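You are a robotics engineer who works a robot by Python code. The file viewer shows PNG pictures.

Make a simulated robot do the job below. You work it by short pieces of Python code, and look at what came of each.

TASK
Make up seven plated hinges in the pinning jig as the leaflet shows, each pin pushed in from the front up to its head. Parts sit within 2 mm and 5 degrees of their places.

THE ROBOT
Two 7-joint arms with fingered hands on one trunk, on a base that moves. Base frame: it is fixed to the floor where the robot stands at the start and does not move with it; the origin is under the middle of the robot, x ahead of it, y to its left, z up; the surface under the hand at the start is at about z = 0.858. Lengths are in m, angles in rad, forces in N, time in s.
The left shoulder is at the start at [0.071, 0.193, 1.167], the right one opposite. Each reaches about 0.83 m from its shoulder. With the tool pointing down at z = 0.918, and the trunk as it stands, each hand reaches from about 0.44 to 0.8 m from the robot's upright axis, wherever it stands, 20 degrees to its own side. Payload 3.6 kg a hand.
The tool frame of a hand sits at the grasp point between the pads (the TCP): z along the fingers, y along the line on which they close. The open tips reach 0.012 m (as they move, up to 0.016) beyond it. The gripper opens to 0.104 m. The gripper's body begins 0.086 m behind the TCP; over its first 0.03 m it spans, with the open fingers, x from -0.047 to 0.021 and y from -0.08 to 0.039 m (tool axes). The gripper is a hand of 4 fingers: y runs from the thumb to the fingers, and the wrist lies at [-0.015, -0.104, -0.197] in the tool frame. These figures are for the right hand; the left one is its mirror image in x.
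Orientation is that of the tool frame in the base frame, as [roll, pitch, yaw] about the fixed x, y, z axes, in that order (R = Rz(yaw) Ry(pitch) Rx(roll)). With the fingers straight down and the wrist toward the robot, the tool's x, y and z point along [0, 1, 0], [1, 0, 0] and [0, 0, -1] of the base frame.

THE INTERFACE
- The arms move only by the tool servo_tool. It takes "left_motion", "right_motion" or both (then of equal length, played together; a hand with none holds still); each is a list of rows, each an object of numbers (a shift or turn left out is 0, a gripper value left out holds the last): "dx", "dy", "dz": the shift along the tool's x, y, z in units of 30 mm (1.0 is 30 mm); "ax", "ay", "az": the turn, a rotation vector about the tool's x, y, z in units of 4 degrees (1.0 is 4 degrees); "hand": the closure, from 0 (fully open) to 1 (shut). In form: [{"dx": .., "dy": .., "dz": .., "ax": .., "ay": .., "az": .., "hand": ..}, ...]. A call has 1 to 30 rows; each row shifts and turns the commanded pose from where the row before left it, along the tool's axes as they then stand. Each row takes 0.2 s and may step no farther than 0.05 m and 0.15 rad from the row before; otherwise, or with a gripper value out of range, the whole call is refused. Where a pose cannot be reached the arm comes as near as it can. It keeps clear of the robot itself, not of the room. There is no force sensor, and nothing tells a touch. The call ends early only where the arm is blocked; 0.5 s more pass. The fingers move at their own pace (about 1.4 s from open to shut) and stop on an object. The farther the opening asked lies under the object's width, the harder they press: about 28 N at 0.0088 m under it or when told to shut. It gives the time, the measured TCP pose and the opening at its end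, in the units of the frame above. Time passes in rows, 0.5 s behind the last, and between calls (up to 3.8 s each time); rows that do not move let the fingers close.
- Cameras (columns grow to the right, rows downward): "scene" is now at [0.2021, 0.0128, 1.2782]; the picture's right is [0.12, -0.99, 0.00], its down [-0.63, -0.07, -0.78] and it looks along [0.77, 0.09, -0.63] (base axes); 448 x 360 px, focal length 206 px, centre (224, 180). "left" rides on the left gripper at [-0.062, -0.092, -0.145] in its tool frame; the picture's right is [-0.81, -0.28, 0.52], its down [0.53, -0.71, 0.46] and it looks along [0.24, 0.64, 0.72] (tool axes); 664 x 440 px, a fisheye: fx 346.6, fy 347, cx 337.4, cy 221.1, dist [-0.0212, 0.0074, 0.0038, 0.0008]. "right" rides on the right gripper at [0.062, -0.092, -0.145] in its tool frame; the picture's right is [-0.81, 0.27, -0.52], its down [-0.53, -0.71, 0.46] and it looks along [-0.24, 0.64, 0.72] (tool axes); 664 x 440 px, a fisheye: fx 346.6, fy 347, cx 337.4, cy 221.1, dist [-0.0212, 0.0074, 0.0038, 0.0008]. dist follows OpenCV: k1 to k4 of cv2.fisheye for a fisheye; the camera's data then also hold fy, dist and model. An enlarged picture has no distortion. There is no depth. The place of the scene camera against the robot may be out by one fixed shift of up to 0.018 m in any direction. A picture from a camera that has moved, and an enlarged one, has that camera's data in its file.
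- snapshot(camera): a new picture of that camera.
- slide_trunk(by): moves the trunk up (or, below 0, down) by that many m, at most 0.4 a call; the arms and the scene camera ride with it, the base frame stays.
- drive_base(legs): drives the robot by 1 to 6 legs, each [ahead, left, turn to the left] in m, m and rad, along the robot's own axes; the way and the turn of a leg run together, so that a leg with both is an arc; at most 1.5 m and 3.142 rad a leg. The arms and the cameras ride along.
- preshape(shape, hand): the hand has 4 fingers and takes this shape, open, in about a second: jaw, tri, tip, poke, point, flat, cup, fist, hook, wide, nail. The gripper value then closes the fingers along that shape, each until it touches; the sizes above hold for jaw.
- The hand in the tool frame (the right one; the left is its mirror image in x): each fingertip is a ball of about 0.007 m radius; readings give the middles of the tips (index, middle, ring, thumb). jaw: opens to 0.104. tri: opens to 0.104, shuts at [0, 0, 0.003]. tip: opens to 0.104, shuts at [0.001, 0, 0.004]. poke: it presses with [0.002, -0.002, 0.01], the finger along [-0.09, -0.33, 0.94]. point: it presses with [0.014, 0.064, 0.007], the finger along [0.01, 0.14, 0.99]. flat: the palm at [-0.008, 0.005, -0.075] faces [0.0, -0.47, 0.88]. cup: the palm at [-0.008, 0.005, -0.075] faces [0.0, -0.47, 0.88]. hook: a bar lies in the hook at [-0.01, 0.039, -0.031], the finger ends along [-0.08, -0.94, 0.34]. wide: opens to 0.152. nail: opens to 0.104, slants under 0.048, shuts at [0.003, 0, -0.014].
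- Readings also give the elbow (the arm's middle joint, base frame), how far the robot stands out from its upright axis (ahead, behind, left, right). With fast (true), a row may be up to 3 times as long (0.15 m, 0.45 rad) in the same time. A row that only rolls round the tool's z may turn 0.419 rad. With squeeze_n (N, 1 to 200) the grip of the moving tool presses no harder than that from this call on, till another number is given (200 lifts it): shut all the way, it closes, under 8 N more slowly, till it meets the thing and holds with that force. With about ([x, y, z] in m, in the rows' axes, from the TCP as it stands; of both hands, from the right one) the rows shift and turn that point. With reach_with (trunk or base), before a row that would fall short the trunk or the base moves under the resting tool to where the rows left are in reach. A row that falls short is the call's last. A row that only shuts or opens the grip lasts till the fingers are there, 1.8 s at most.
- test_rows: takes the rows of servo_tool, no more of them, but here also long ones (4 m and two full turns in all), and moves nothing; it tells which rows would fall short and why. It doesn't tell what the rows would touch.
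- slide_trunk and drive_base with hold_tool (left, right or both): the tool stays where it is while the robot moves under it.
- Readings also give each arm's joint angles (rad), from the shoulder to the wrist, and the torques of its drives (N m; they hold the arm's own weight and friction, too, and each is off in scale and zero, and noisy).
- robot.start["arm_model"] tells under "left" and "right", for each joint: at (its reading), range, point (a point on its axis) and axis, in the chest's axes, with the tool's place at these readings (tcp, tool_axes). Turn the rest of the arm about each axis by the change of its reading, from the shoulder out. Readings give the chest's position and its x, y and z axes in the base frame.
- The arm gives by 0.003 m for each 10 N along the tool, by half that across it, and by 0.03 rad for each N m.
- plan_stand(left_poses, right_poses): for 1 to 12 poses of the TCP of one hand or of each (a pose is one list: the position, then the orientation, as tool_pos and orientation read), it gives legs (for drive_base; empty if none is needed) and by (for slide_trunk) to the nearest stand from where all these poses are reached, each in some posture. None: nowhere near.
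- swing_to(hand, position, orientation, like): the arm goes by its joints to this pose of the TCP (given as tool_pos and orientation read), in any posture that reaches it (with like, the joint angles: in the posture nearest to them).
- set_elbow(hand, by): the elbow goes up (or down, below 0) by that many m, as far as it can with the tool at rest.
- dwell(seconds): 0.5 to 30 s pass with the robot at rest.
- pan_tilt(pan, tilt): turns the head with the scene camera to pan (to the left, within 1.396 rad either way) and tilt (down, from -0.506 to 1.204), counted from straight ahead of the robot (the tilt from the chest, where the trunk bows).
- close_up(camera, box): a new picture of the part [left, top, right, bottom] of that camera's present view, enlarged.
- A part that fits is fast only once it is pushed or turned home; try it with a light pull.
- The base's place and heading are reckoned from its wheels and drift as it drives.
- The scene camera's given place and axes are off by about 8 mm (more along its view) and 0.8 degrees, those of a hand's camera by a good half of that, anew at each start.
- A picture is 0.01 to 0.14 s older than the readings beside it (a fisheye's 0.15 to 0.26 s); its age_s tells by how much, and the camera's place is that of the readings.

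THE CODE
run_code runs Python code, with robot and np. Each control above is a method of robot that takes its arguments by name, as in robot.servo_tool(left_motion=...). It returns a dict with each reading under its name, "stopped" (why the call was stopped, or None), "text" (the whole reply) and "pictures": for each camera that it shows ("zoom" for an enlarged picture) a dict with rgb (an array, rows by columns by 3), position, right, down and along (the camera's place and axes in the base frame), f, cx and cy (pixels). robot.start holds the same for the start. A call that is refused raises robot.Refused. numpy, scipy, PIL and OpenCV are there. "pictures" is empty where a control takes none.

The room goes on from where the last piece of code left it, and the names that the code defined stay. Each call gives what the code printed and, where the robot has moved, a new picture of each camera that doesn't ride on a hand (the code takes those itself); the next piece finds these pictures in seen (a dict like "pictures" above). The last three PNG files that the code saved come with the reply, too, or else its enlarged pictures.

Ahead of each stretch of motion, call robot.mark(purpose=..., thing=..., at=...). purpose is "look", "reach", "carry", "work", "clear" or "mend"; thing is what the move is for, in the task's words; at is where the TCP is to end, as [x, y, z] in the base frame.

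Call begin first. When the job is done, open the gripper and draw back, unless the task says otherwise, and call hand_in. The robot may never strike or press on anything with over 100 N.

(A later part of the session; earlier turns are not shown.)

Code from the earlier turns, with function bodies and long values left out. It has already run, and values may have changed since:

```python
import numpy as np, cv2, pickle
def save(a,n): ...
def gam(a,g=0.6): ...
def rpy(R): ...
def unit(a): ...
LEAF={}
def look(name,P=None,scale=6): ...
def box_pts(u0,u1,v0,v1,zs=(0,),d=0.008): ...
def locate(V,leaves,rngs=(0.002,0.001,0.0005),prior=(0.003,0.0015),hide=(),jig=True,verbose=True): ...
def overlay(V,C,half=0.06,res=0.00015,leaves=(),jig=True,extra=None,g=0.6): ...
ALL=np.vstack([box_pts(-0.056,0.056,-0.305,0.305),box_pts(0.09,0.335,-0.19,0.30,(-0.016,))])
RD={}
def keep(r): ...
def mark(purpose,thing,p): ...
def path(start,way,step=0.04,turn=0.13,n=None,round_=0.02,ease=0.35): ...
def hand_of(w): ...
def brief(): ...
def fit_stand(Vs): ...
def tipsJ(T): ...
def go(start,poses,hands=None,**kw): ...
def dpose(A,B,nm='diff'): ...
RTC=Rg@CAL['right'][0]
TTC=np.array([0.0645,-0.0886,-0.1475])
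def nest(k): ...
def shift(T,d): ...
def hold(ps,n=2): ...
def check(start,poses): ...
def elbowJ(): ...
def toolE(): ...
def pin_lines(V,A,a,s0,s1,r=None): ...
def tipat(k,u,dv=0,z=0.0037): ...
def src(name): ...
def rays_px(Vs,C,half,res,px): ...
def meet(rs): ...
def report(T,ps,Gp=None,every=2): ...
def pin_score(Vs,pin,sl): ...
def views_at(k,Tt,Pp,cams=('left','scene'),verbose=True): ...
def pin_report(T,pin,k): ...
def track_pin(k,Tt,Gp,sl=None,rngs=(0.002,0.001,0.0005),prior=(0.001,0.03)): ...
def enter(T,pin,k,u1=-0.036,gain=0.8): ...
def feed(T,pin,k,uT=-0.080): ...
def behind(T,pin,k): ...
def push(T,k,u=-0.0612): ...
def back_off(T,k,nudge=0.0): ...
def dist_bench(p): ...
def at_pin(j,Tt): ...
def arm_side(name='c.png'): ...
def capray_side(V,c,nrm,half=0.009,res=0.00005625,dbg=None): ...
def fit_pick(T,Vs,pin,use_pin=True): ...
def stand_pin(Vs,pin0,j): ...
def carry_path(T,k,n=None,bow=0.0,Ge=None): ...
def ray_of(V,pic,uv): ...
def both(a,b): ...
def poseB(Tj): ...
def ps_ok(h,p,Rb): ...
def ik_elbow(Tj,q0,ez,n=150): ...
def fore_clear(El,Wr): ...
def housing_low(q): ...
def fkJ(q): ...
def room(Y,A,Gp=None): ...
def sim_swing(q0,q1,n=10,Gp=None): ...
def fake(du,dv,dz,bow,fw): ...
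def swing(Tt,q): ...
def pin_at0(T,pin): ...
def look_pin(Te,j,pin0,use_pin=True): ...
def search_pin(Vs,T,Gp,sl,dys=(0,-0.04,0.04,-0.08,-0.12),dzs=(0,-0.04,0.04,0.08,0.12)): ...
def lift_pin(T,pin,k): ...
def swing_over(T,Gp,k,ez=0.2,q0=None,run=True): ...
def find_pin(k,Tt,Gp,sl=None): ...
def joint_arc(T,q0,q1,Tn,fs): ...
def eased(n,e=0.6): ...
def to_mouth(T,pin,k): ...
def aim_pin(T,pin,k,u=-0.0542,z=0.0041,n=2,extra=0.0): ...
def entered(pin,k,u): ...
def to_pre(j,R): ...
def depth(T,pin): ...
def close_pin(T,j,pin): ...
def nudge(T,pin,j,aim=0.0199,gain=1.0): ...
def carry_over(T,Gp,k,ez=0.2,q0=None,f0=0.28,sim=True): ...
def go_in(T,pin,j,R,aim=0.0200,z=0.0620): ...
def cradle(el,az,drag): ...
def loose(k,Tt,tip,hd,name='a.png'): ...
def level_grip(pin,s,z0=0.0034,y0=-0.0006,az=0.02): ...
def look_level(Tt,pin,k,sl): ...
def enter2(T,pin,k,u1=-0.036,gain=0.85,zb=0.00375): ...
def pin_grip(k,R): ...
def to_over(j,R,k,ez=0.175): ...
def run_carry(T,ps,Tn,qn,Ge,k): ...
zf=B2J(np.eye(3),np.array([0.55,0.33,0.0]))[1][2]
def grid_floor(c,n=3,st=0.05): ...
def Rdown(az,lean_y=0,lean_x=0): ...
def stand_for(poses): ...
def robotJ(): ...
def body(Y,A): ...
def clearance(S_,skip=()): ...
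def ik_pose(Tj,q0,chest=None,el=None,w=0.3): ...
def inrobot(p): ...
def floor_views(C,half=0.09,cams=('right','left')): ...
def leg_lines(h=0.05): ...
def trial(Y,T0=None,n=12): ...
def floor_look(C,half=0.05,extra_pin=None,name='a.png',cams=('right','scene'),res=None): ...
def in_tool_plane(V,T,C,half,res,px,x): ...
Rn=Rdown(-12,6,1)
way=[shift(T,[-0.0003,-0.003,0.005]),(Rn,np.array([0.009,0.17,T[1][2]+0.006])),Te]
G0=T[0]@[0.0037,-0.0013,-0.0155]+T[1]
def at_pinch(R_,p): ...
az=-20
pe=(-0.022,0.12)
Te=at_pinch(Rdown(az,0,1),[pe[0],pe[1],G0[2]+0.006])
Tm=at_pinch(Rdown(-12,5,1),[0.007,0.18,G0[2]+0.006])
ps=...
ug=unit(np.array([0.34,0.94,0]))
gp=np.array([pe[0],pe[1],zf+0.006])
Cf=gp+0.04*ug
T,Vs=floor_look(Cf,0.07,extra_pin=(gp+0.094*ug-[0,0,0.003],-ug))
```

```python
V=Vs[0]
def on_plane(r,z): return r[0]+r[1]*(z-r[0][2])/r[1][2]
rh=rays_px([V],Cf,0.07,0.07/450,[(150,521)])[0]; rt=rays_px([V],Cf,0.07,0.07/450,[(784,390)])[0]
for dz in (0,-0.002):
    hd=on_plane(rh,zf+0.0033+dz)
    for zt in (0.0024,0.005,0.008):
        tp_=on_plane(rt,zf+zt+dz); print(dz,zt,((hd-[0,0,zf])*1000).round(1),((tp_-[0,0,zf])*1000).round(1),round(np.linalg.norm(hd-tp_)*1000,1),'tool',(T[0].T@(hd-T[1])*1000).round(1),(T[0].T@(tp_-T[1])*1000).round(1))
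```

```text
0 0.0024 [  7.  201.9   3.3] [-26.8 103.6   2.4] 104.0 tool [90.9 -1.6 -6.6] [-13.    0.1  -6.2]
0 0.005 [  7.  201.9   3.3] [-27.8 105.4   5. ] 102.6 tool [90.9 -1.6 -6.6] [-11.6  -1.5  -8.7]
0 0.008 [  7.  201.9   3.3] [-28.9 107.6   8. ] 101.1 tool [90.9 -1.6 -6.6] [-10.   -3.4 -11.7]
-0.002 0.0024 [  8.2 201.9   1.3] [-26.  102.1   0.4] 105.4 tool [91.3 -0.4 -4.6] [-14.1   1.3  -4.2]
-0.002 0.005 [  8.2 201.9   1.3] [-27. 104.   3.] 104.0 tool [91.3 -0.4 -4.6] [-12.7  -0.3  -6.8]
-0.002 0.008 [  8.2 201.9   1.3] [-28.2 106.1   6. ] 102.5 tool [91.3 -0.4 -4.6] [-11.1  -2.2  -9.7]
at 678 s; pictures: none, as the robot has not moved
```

```python
com=np.array([-0.0092,0.1553,zf]); Rn=Rdown(-19.8,0,0.7)
T1=shift(T,[0,0,-0.0035]); go(T,[T1]*2)
go(T1,[T1],[hand_of(0.018)],squeeze_n=200)
Tr=at_pinch(Rn,com+[0,0,0.0058]); Tr=(Rn,Tr[1]-Rn@[0,0.001,0])
mark('mend','pinch the dropped pin at its middle',Tr[1])
ps=hold(path(T1,[shift(T1,[0.001,0.003,0.004]),shift(Tr,[-0.001,-0.004,0.005]),Tr],n=6,round_=0.004,ease=0.7),3); assert check(T1,ps)
go(T1,ps); brief(); print(RD['right_joint torques']); dpose(toolE(),Tr,'err')
ug=unit(np.array([0.339,0.941,0])); Cf=com+[0,0,0.003]
T,Vs=floor_look(Cf,0.062,extra_pin=(Cf+0.052*ug,-ug)); print((tipsJ(T)[[0,3]]-[0,0,zf])*1000)
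```

```text
t 681.4 tcpJ [ -10.   151.9 -892.1] rpy [-179.2    0.3   70.2] w 0.0184 q [0.48, 0.206, -0.199, 0.62, -0.628, -0.71, 2.726]
 tips [[0.0032, 0.016, -0.0149], [-0.0089, -0.0042, -0.047], [-0.0249, -0.0076, -0.0563], [0.0017, -0.0168, -0.0151]]
[-1.6, 2.21, 0.43, 1.07, -0.25, 0.11, 0.06]
err [0.56 0.04 1.07] [-0.25  0.15  0.04]
[[  6.5573 149.4238   6.0399]
 [-24.8122 159.1022   6.679 ]]
at 681 s; pictures: scene, a.png
```

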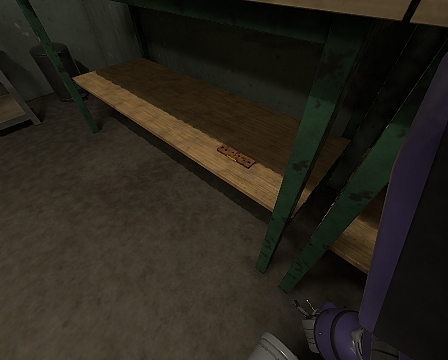

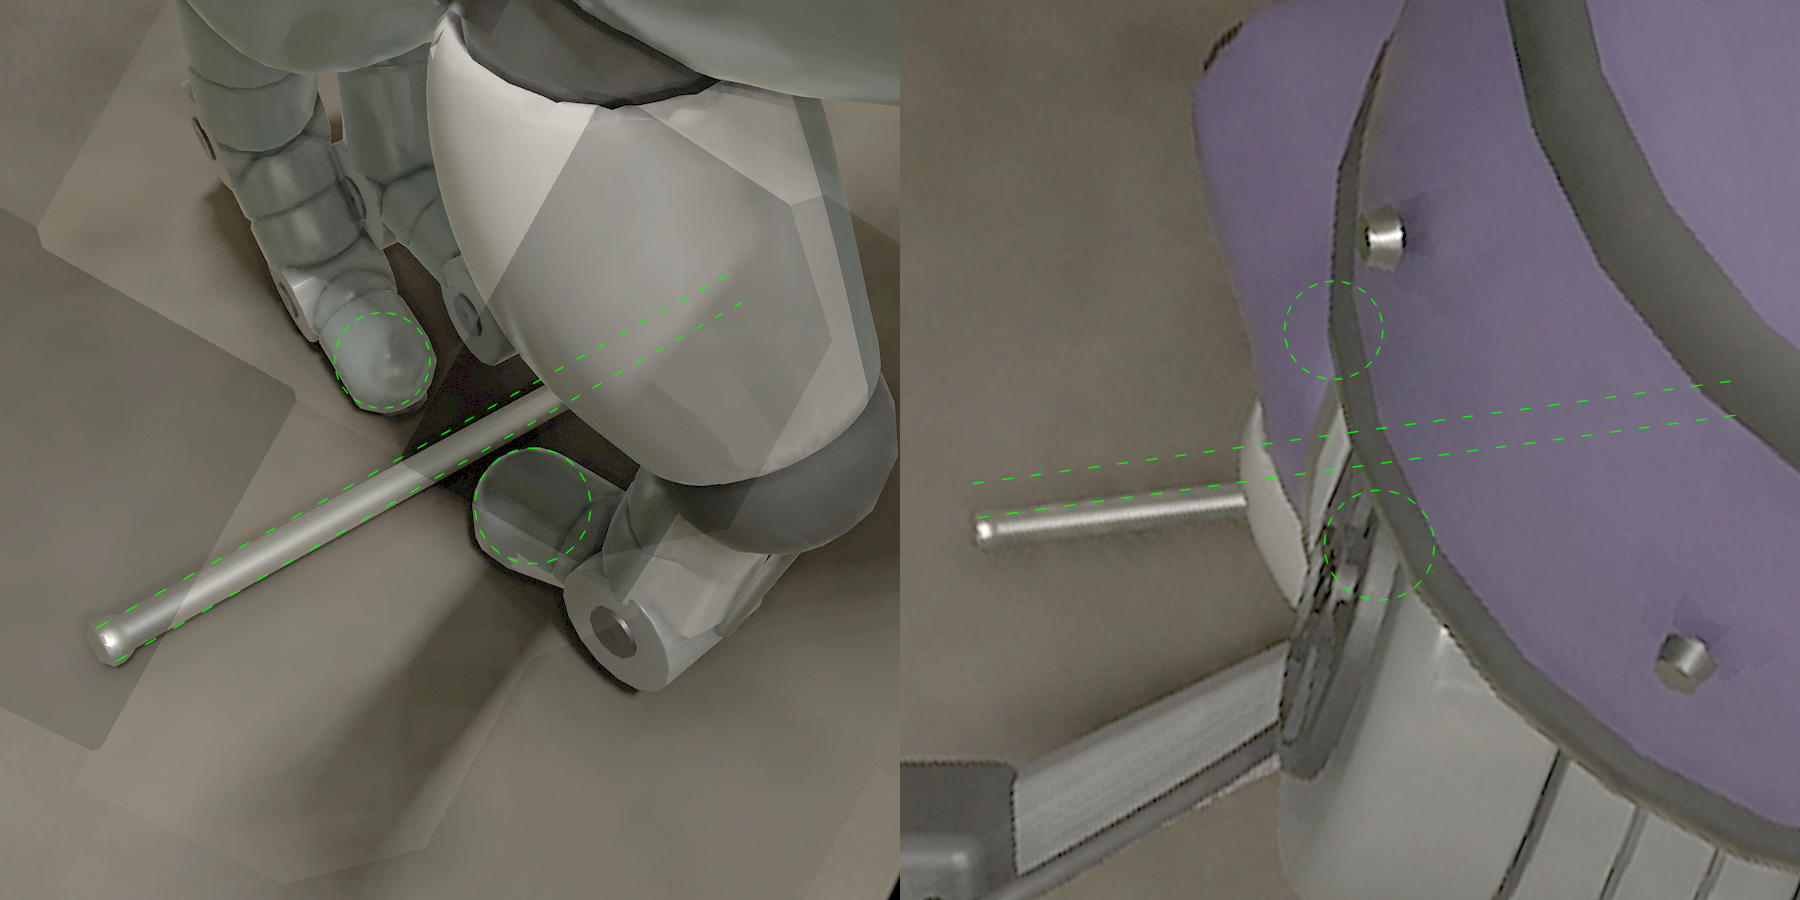

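```python
V=Vs[0]; hd=on_plane(rays_px([V],Cf,0.062,0.062/450,[(106,641)])[0],zf+0.0025); tp=tipsJ(T); mid=T[0]@[0.003,0,-0.0147]+T[1]
ds=(hd-mid)@ug-0.0494; print('to the middle',ds*1000)
T1=shift(T,ug*ds+[0,0,-0.0022]); assert check(T,[T1])
go(T,[shift(T,ug*ds),T1,T1,T1]); brief(); dpose(toolE(),T1,'err')
go(T1,[T1]*3,[1.0,None,None],squeeze_n=5); brief()
T=toolE(); T2=shift(T,[0,0,0.024])
mark('carry','the dropped pin up to hinge 7',tipat(7,-0.105))
go(T,hold([shift(T,[0,0,z]) for z in (0.004,0.011,0.018,0.024)],4)); brief()
Cf=com+[0,0,0.024]
T,Vs=floor_look(Cf,0.062,extra_pin=(Cf+0.054*ug,-ug)); print((tipsJ(T)[[0,3]]-[0,0,zf])*1000)
```

```text
to the middle 2.7543852540642817
t 682.5 tcpJ [ -10.   151.8 -893.2] rpy [-179.5    0.3   70. ] w 0.0191 q [0.494, 0.204, -0.201, 0.597, -0.635, -0.707, 2.735]
 tips [[0.0034, 0.0163, -0.0154], [-0.0089, -0.0042, -0.047], [-0.0249, -0.0076, -0.0563], [0.0017, -0.0168, -0.0151]]
err [-0.9 -2.7  1.1] [-0.15 -0.25 -0.23]
t 683.6 tcpJ [  -6.8  150.1 -891.5] rpy [-179.7    0.5   69.8] w 0.009 q [0.492, 0.208, -0.199, 0.595, -0.635, -0.707, 2.735]
 tips [[0.0036, 0.0109, -0.0142], [-0.0089, -0.0042, -0.047], [-0.0249, -0.0076, -0.0563], [0.0017, -0.0102, -0.0149]]
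t 685.7 tcpJ [ -10.   153.9 -872.7] rpy [-179.1    0.4   70.2] w 0.0012 q [0.363, 0.234, -0.166, 0.869, -0.543, -0.812, 2.606]
 tips [[0.0043, 0.0096, -0.0135], [-0.0088, -0.0028, -0.057], [-0.0253, -0.0047, -0.0641], [0.003, -0.0057, -0.0145]]
[[  0.9838 154.5938  24.0376]
 [-13.8308 158.5599  25.2938]]
at 686 s; pictures: scene, a.png
```

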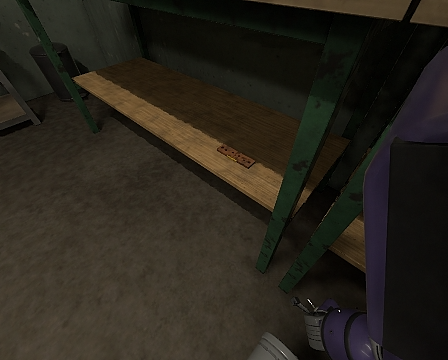

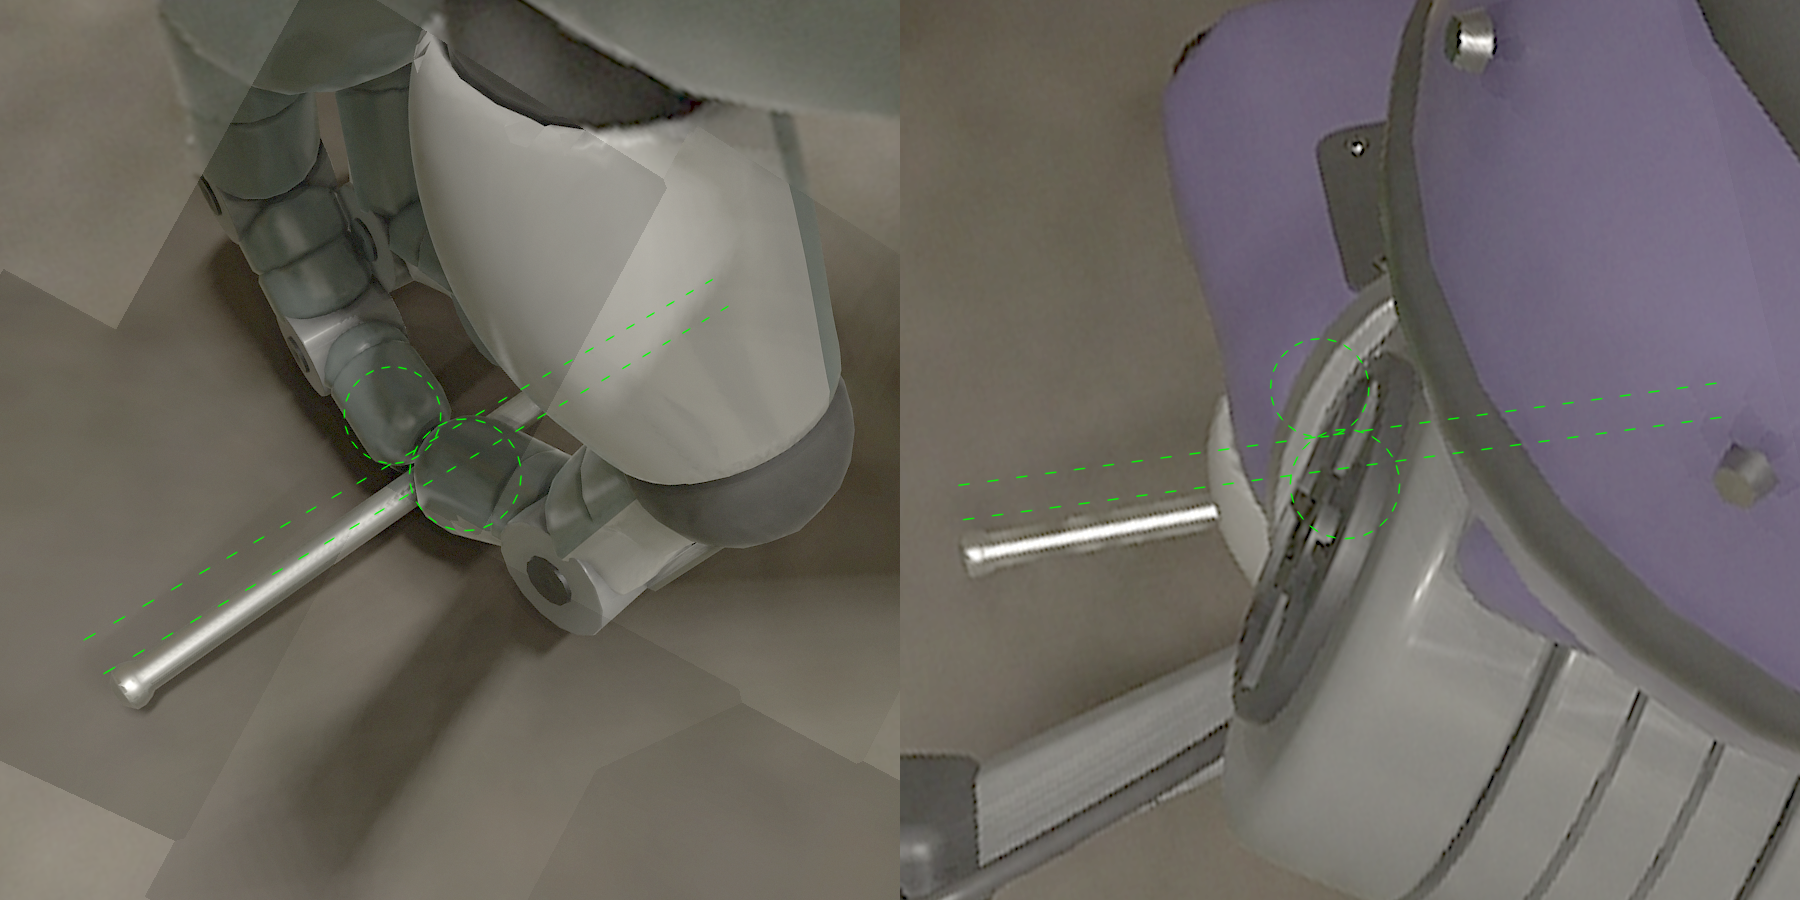

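```python
def nail_pin(name='a.png'):
    T=toolE(); V=look('right'); V.R=T[0]@RTC; V.t=T[1]+T[0]@TTC; C=T[1]+T[0]@[0.02,0,-0.0095]
    V.cover(robot,(box_pts(-0.04,0.05,-0.015,0.015,(-0.01,0.01)))@T[0].T+C,4)
    r=look('right'); img=overlay(V,C,(0.05,0.035),0.0001,jig=False,g=0.45,extra=pin_lines(V,T[1]+T[0]@[0.0555,0.001,-0.0095],-T[0][:,0],0,0.106)); return img
def toolpic():
    z=robot.close_up(camera='right',box=[235,215,415,345])['pictures']['zoom']['rgb']; return gam(z)
p0=toolpic()
Thv=(Rdown(-16,0,2),np.array([-0.088,0.205,-0.7655]))
ps=hold(path(T,[shift(T,[-0.012,0.004,0.04]),Thv],n=9,round_=0.03,ease=0.9),3); assert check(T,ps)
go(T,ps); brief(); print('elbow',elbowJ(),RD['stands out'])
p1=toolpic(); save(np.hstack([p0,p1]),'a.png')
```

```text
t 688.2 tcpJ [ -88.2  206.4 -763.6] rpy [-178.1   -0.1   73.8] w 0.0012 q [0.096, 0.213, -0.197, 1.642, -0.51, -1.279, 2.382]
 tips [[0.0043, 0.0096, -0.0135], [-0.0088, -0.0028, -0.057], [-0.0253, -0.0047, -0.0641], [0.003, -0.0057, -0.0145]]
elbow [-0.1349  0.0207 -0.3567] [0.419, 0.29, 0.591, 0.353]
at 688 s; pictures: scene, a.png
```

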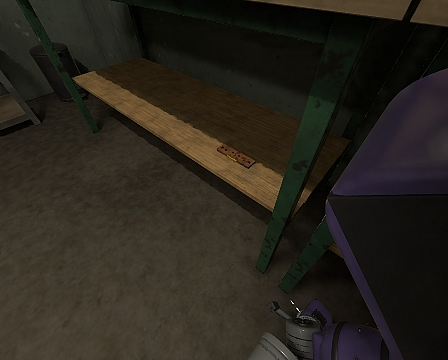

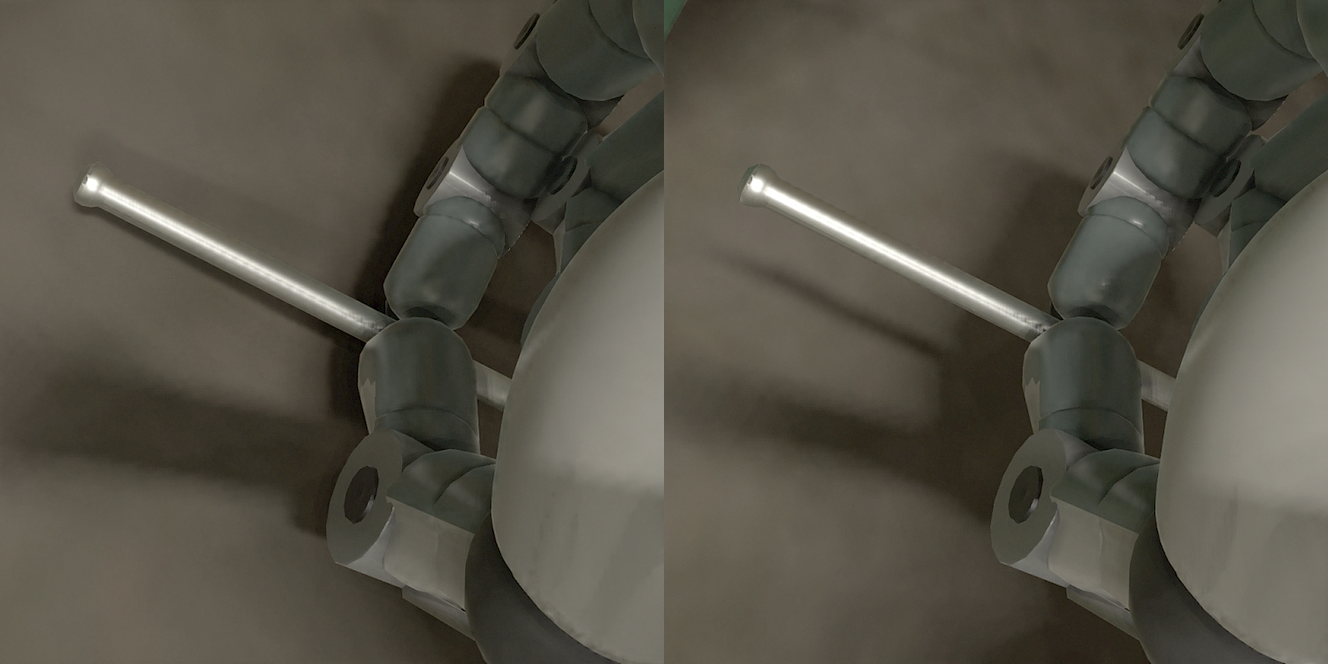

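```python
keep(robot.drive_base(legs=[[0.0,0.075,0.0]]))
Rr,pr=robotJ(); Y,A=fkJ(RD['right_joint angles']); print(pr,(A[[1,3,5]]*1000).round(0).tolist())
assert A[3][0]<-0.19
keep(robot.slide_trunk(by=0.4)); brief(); print(RD['trunk travel left (down, up)'],RD['chest position'],RD['left_tool_pos'],RD['left_joint angles'])
Y,A=fkJ(RD['right_joint angles']); print((A[[1,3,5]]*1000).round(0).tolist(),clearance(body(Y,A)))
save(np.hstack([p1,toolpic()]),'a.png')
```

```text
[-0.4608  0.0431 -0.8855] [[-271.0, 205.0, -109.0], [-211.0, 21.0, -356.0], [-263.0, 218.0, -562.0]]
t 695.2 tcpJ [-164.7  206.7 -361.5] rpy [-178.2    0.2   73.8] w 0.0014 q [-0.024, 0.216, -0.208, 1.613, -0.436, -1.424, 2.264]
 tips [[0.0043, 0.0096, -0.0135], [-0.0088, -0.0028, -0.057], [-0.0253, -0.0047, -0.0641], [0.0024, -0.0063, -0.0166]]
[-0.401, 0.135] [0.0095, 0.2771, 1.1774] [-0.2552, 0.6567, 1.0216] [2.108, 1.913, -1.775, 1.894, 2.855, -1.059, -1.588]
[[-269.0, 114.0, 286.0], [-208.0, -12.0, 5.0], [-262.0, 220.0, -161.0]] (79, 'el', 'top')
at 695 s; pictures: scene, a.png
```

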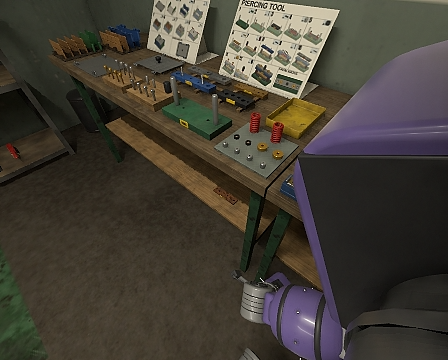

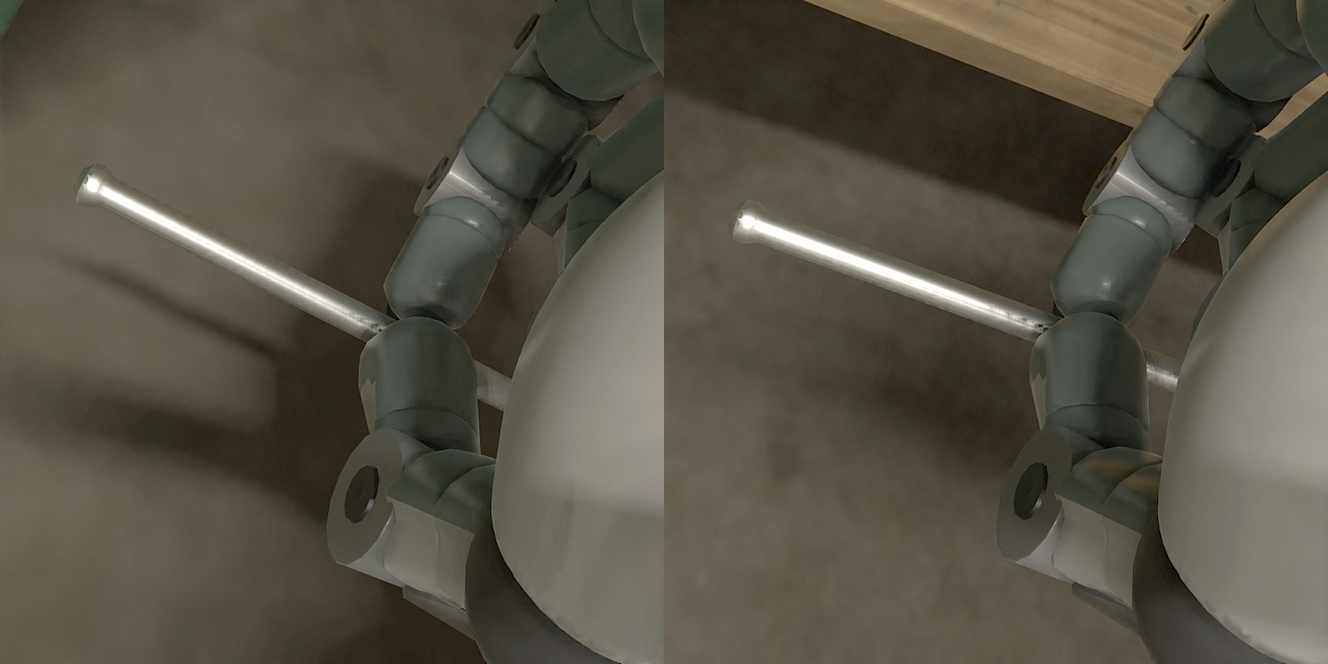

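```python
T=toolE(); C=T[1]+T[0]@[0.003,0,-0.0095]; P_=box_pts(-0.06,0.06,-0.02,0.02,(-0.015,0.015))@T[0].T+C
Vs=[look(c,P_) for c in ('right','left')]; Vs[0].R=T[0]@RTC; Vs[0].t=T[1]+T[0]@TTC
save(np.vstack([overlay(X,C,(0.07,0.035),0.0001,jig=False,g=0.5,extra=pin_lines(X,T[1]+T[0]@[0.057,0.001,-0.0095],-T[0][:,0],0,0.106)) for X in Vs]),'a.png')
```

```text
at 695 s; pictures: a.png
```

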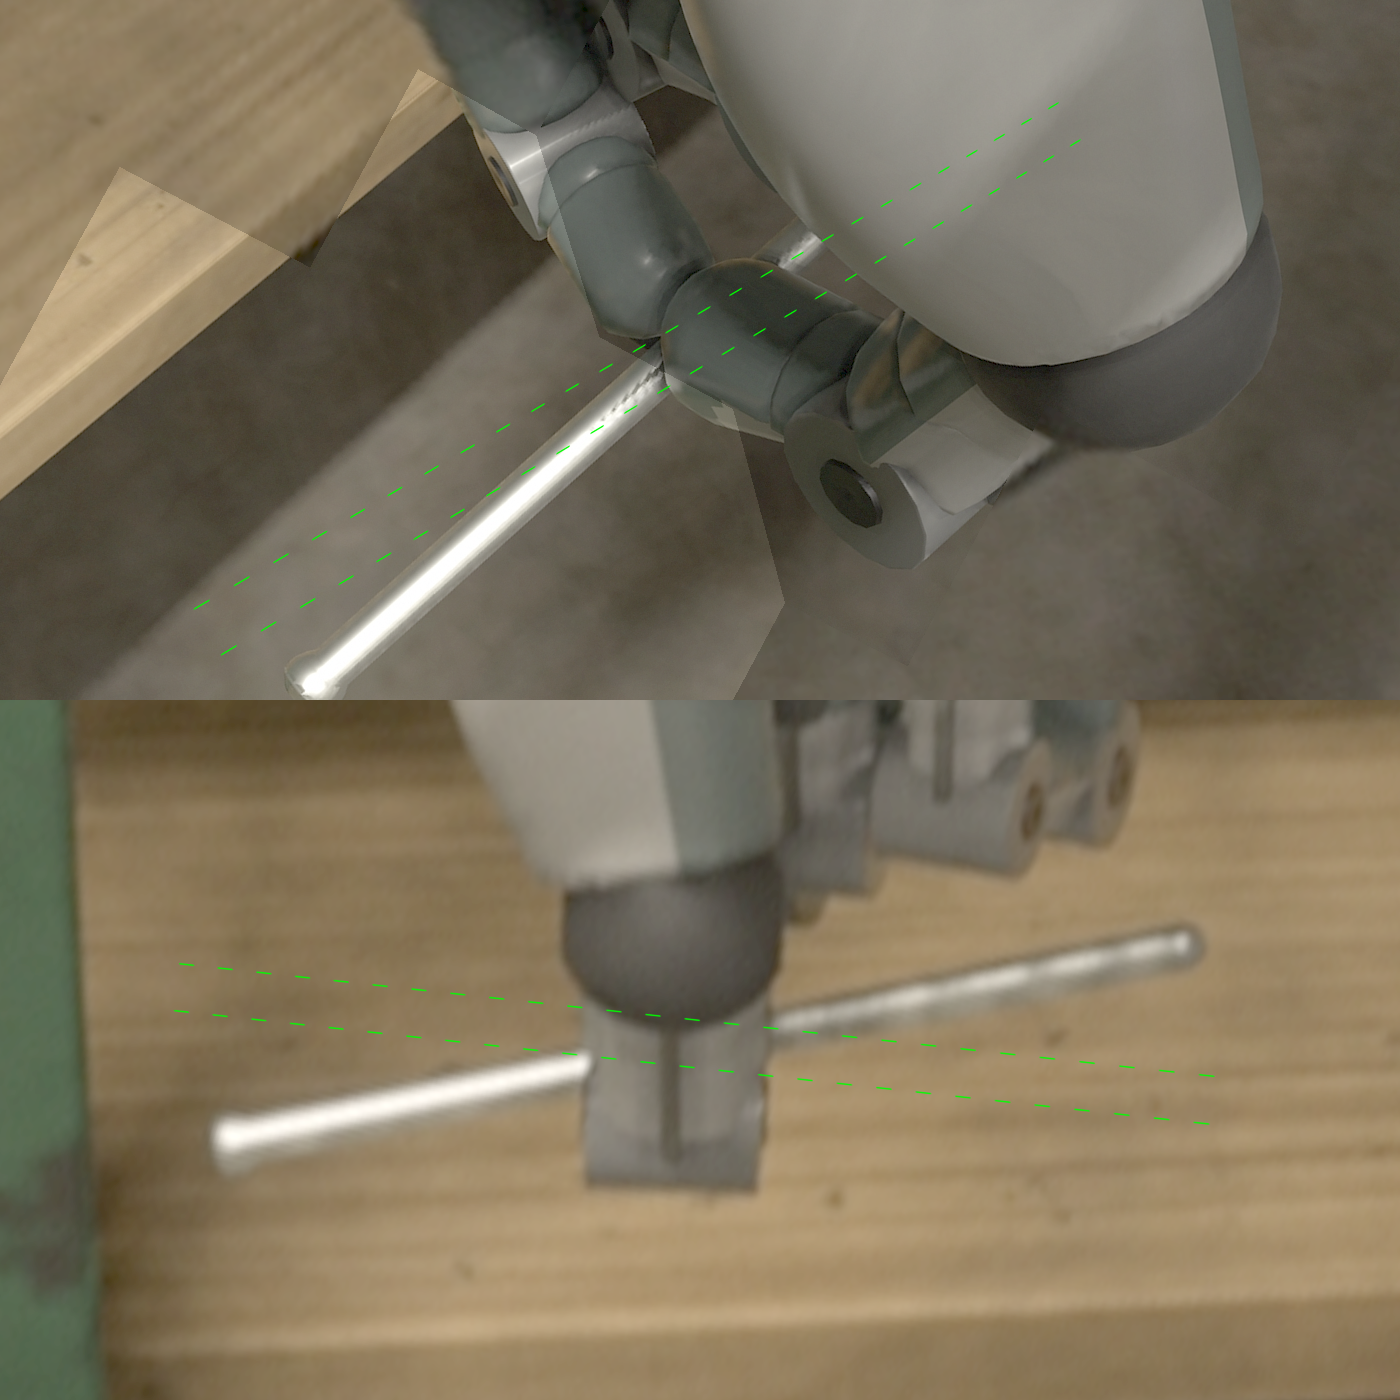

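```python
pxs={'head':[(315,680),(234,1146-700)],'mid':[(700,325),(680,1047-700)],'tip':[None,(1183,946-700)]}
def plane(V,a,b):
    r=rays_px([V,V],C,(0.07,0.035),0.0001,[a,b]); return unit(np.cross(r[0][1],r[1][1]))
n1=plane(Vs[0],(315,680),(800,238)); n2=plane(Vs[1],(234,446),(1183,246)); a=unit(np.cross(n1,n2)); a=T[0].T@a; a*=-np.sign(a[0]); print('dir in tool',a.round(3),np.degrees([np.arcsin(a[1]),np.arcsin(a[2])]))
for n in ('head','mid'):
    x,e=meet(rays_px(Vs,C,(0.07,0.035),0.0001,pxs[n])); print(n,(T[0].T@(x-T[1])*1000).round(1),e)
```

```text
dir in tool [-0.938  0.017 -0.345] [  0.9964 -20.1808]
head [50.6  0.7  8.6] [np.float64(0.86), np.float64(0.86)]
mid [  3.7  -0.7 -11.7] [np.float64(1.78), np.float64(1.78)]
at 695 s; pictures: none, as the robot has not moved
```

```python
pA=toolpic()
keep(robot.drive_base(legs=[[-0.108,-0.100,-1.562]]))
Rr,pr=robotJ(); print('robot in J',pr,np.degrees(rpy(Rr)),RD['stands out']); brief()
keep(robot.pan_tilt(pan=-0.27,tilt=0.95))
save(np.hstack([pA,toolpic()]),'a.png')
save(gam(robot.snapshot(camera='left')['pictures']['left']['rgb']),'b.png')
for n in ('locate',):
    src(n)
```

```text
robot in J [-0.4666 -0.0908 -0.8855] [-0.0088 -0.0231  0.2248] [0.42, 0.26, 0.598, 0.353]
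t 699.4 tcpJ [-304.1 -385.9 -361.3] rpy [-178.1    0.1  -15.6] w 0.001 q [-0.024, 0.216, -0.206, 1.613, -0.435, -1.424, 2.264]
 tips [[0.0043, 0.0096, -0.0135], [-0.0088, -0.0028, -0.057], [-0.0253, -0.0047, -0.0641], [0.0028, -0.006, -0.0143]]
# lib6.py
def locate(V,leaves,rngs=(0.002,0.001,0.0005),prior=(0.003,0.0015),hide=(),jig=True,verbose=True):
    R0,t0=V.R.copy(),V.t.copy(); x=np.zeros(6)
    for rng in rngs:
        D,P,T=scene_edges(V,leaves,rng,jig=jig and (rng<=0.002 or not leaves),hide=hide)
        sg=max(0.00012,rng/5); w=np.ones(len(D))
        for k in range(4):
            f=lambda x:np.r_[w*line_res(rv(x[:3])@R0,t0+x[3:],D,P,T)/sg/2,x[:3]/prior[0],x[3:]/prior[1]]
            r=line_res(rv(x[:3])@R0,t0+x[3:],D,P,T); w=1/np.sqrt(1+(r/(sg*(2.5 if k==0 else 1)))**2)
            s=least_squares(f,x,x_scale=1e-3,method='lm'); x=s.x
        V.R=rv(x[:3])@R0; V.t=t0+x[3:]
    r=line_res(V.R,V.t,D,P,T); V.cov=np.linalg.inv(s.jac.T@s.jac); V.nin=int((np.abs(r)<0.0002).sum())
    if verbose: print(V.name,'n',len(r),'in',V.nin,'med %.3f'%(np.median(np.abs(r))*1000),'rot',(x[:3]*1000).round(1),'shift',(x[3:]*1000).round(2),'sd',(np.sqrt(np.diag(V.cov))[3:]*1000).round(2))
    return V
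at 701 s; pictures: scene, a.png, b.png
```

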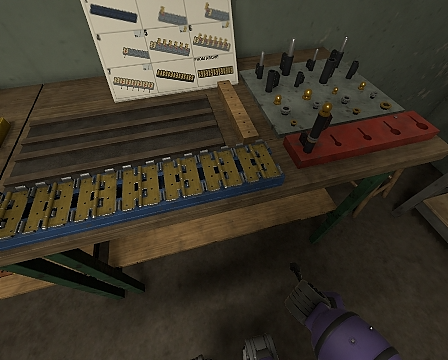

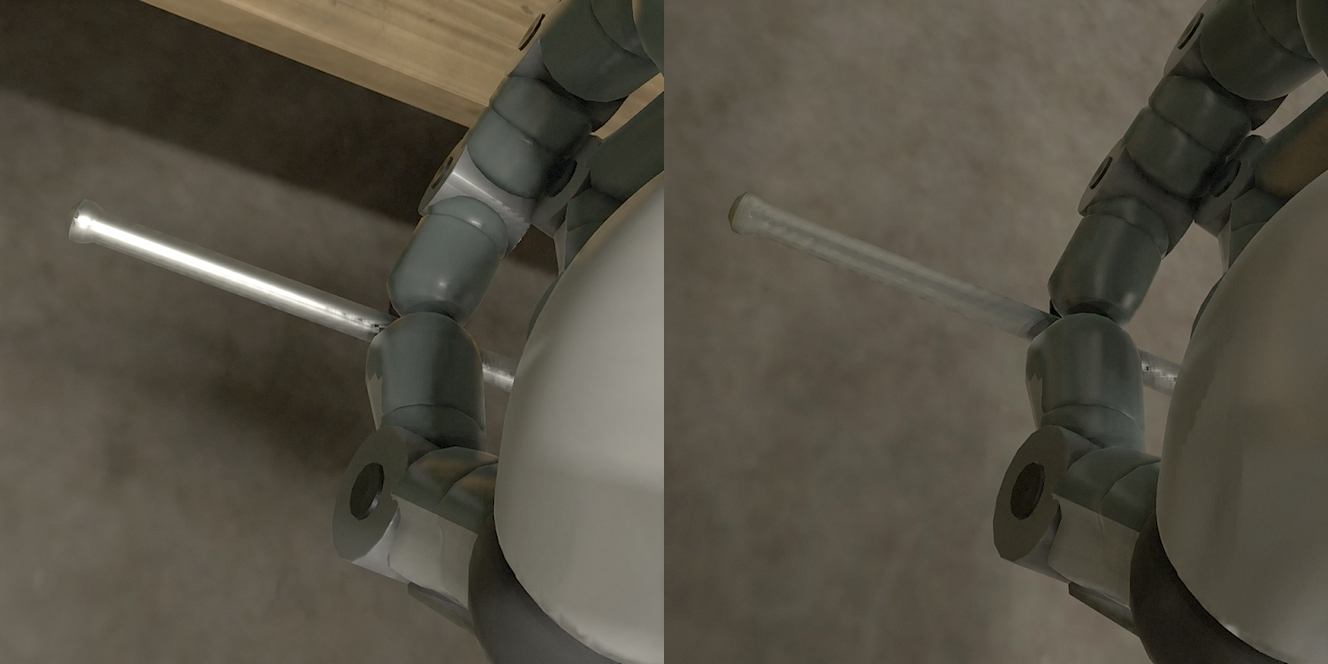

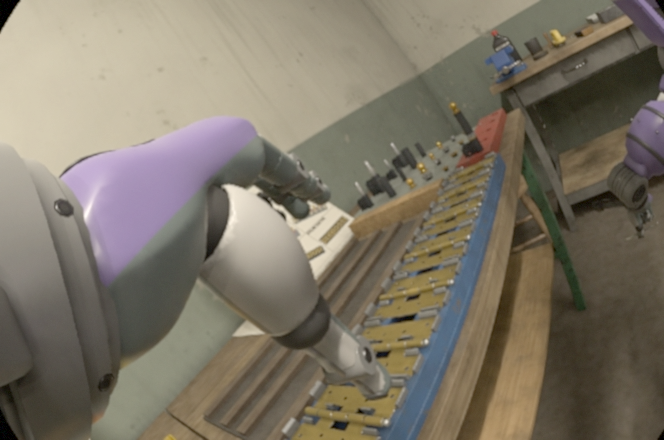

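```python
Vs=[look(c,np.vstack([ALL,box_pts(0.07,0.33,-0.25,0.1,(-0.016,))])) for c in ('scene','left')]
C=nest(5)[1]
save(np.vstack([overlay(X,C,(0.16,0.075),0.00017,leaves=[(c,LEAF[c+'#%d'%k]) for c in 'AB' for k in (4,5,6)]) for X in Vs]),'a.png')
```

```text
at 701 s; pictures: a.png
```

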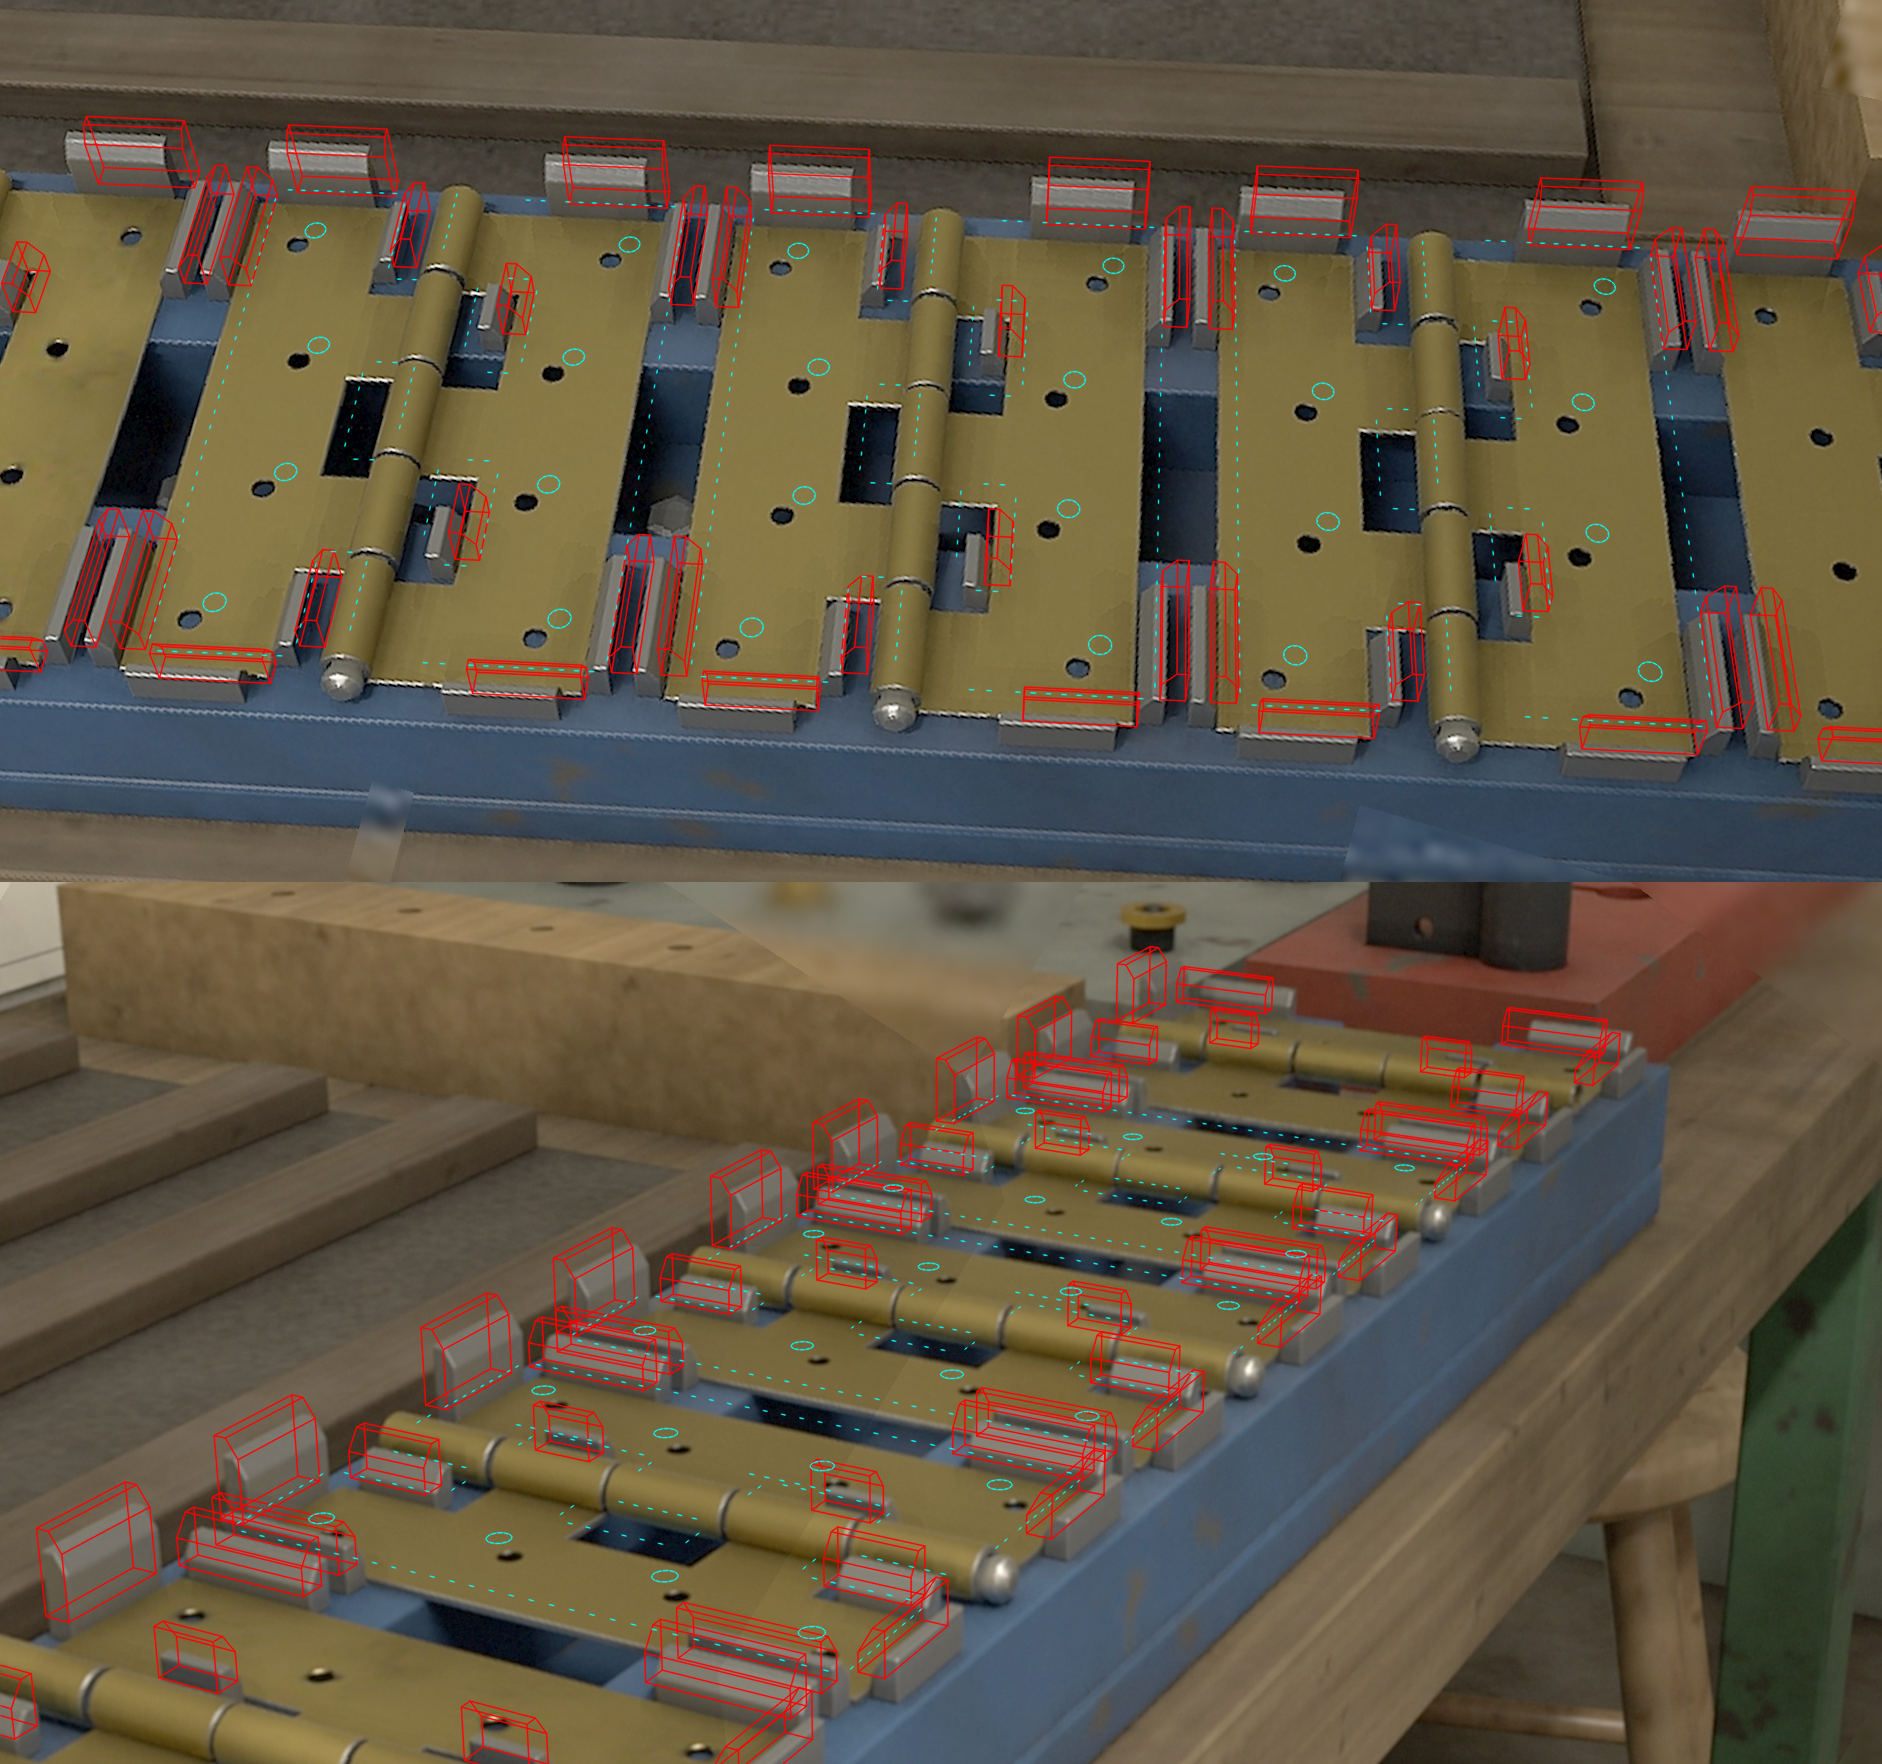

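```python
for X in Vs:
    X.t=X.t+[0.0045,-0.0035,0]
    locate(X,list(LEAF),(0.004,0.003,0.002,0.001,0.0005),prior=(0.02,0.01))
fit_stand(Vs); Rr,pr=robotJ(); print('robot in J',pr,np.degrees(rpy(Rr)))
C=np.array([0.14,-0.14,-0.016])
def uticks(v,z=-0.0162,us=np.arange(0.06,0.30,0.01)):
    A=np.c_[us,np.full(len(us),v),np.full(len(us),z)]; L=np.where(np.round(us*100)%5==0,0.012,0.004); return A,A+np.outer(L,[0,1,0])
save(np.vstack([overlay(X,C,(0.13,0.06),0.00014,jig=False,extra=uticks(-0.14)) for X in Vs]),'a.png'); print([X.t for X in Vs])
```

```text
scene n 2039 in 1837 med 0.065 rot [0.8 1.4 6.8] shift [ 0.38 -1.87  0.76] sd [0.14 0.08 0.12]
left n 1145 in 988 med 0.076 rot [-0.2  1.2  9. ] shift [-2.82 -2.44  0.84] sd [0.12 0.05 0.12]
[-0.0037  0.0048 -0.0008 -0.0085] [-0.3  0.6 -0.   0.2  0.2 -0.3  0.1 -0.2  0.   0.1  0.8  0.3]
robot in J [-0.4612 -0.0986 -0.8847] [-0.009  -0.023   0.7108]
[array([-0.2829, -0.1095,  0.3623]), array([-0.2387,  0.3641,  0.1949])]
at 701 s; pictures: a.png
```

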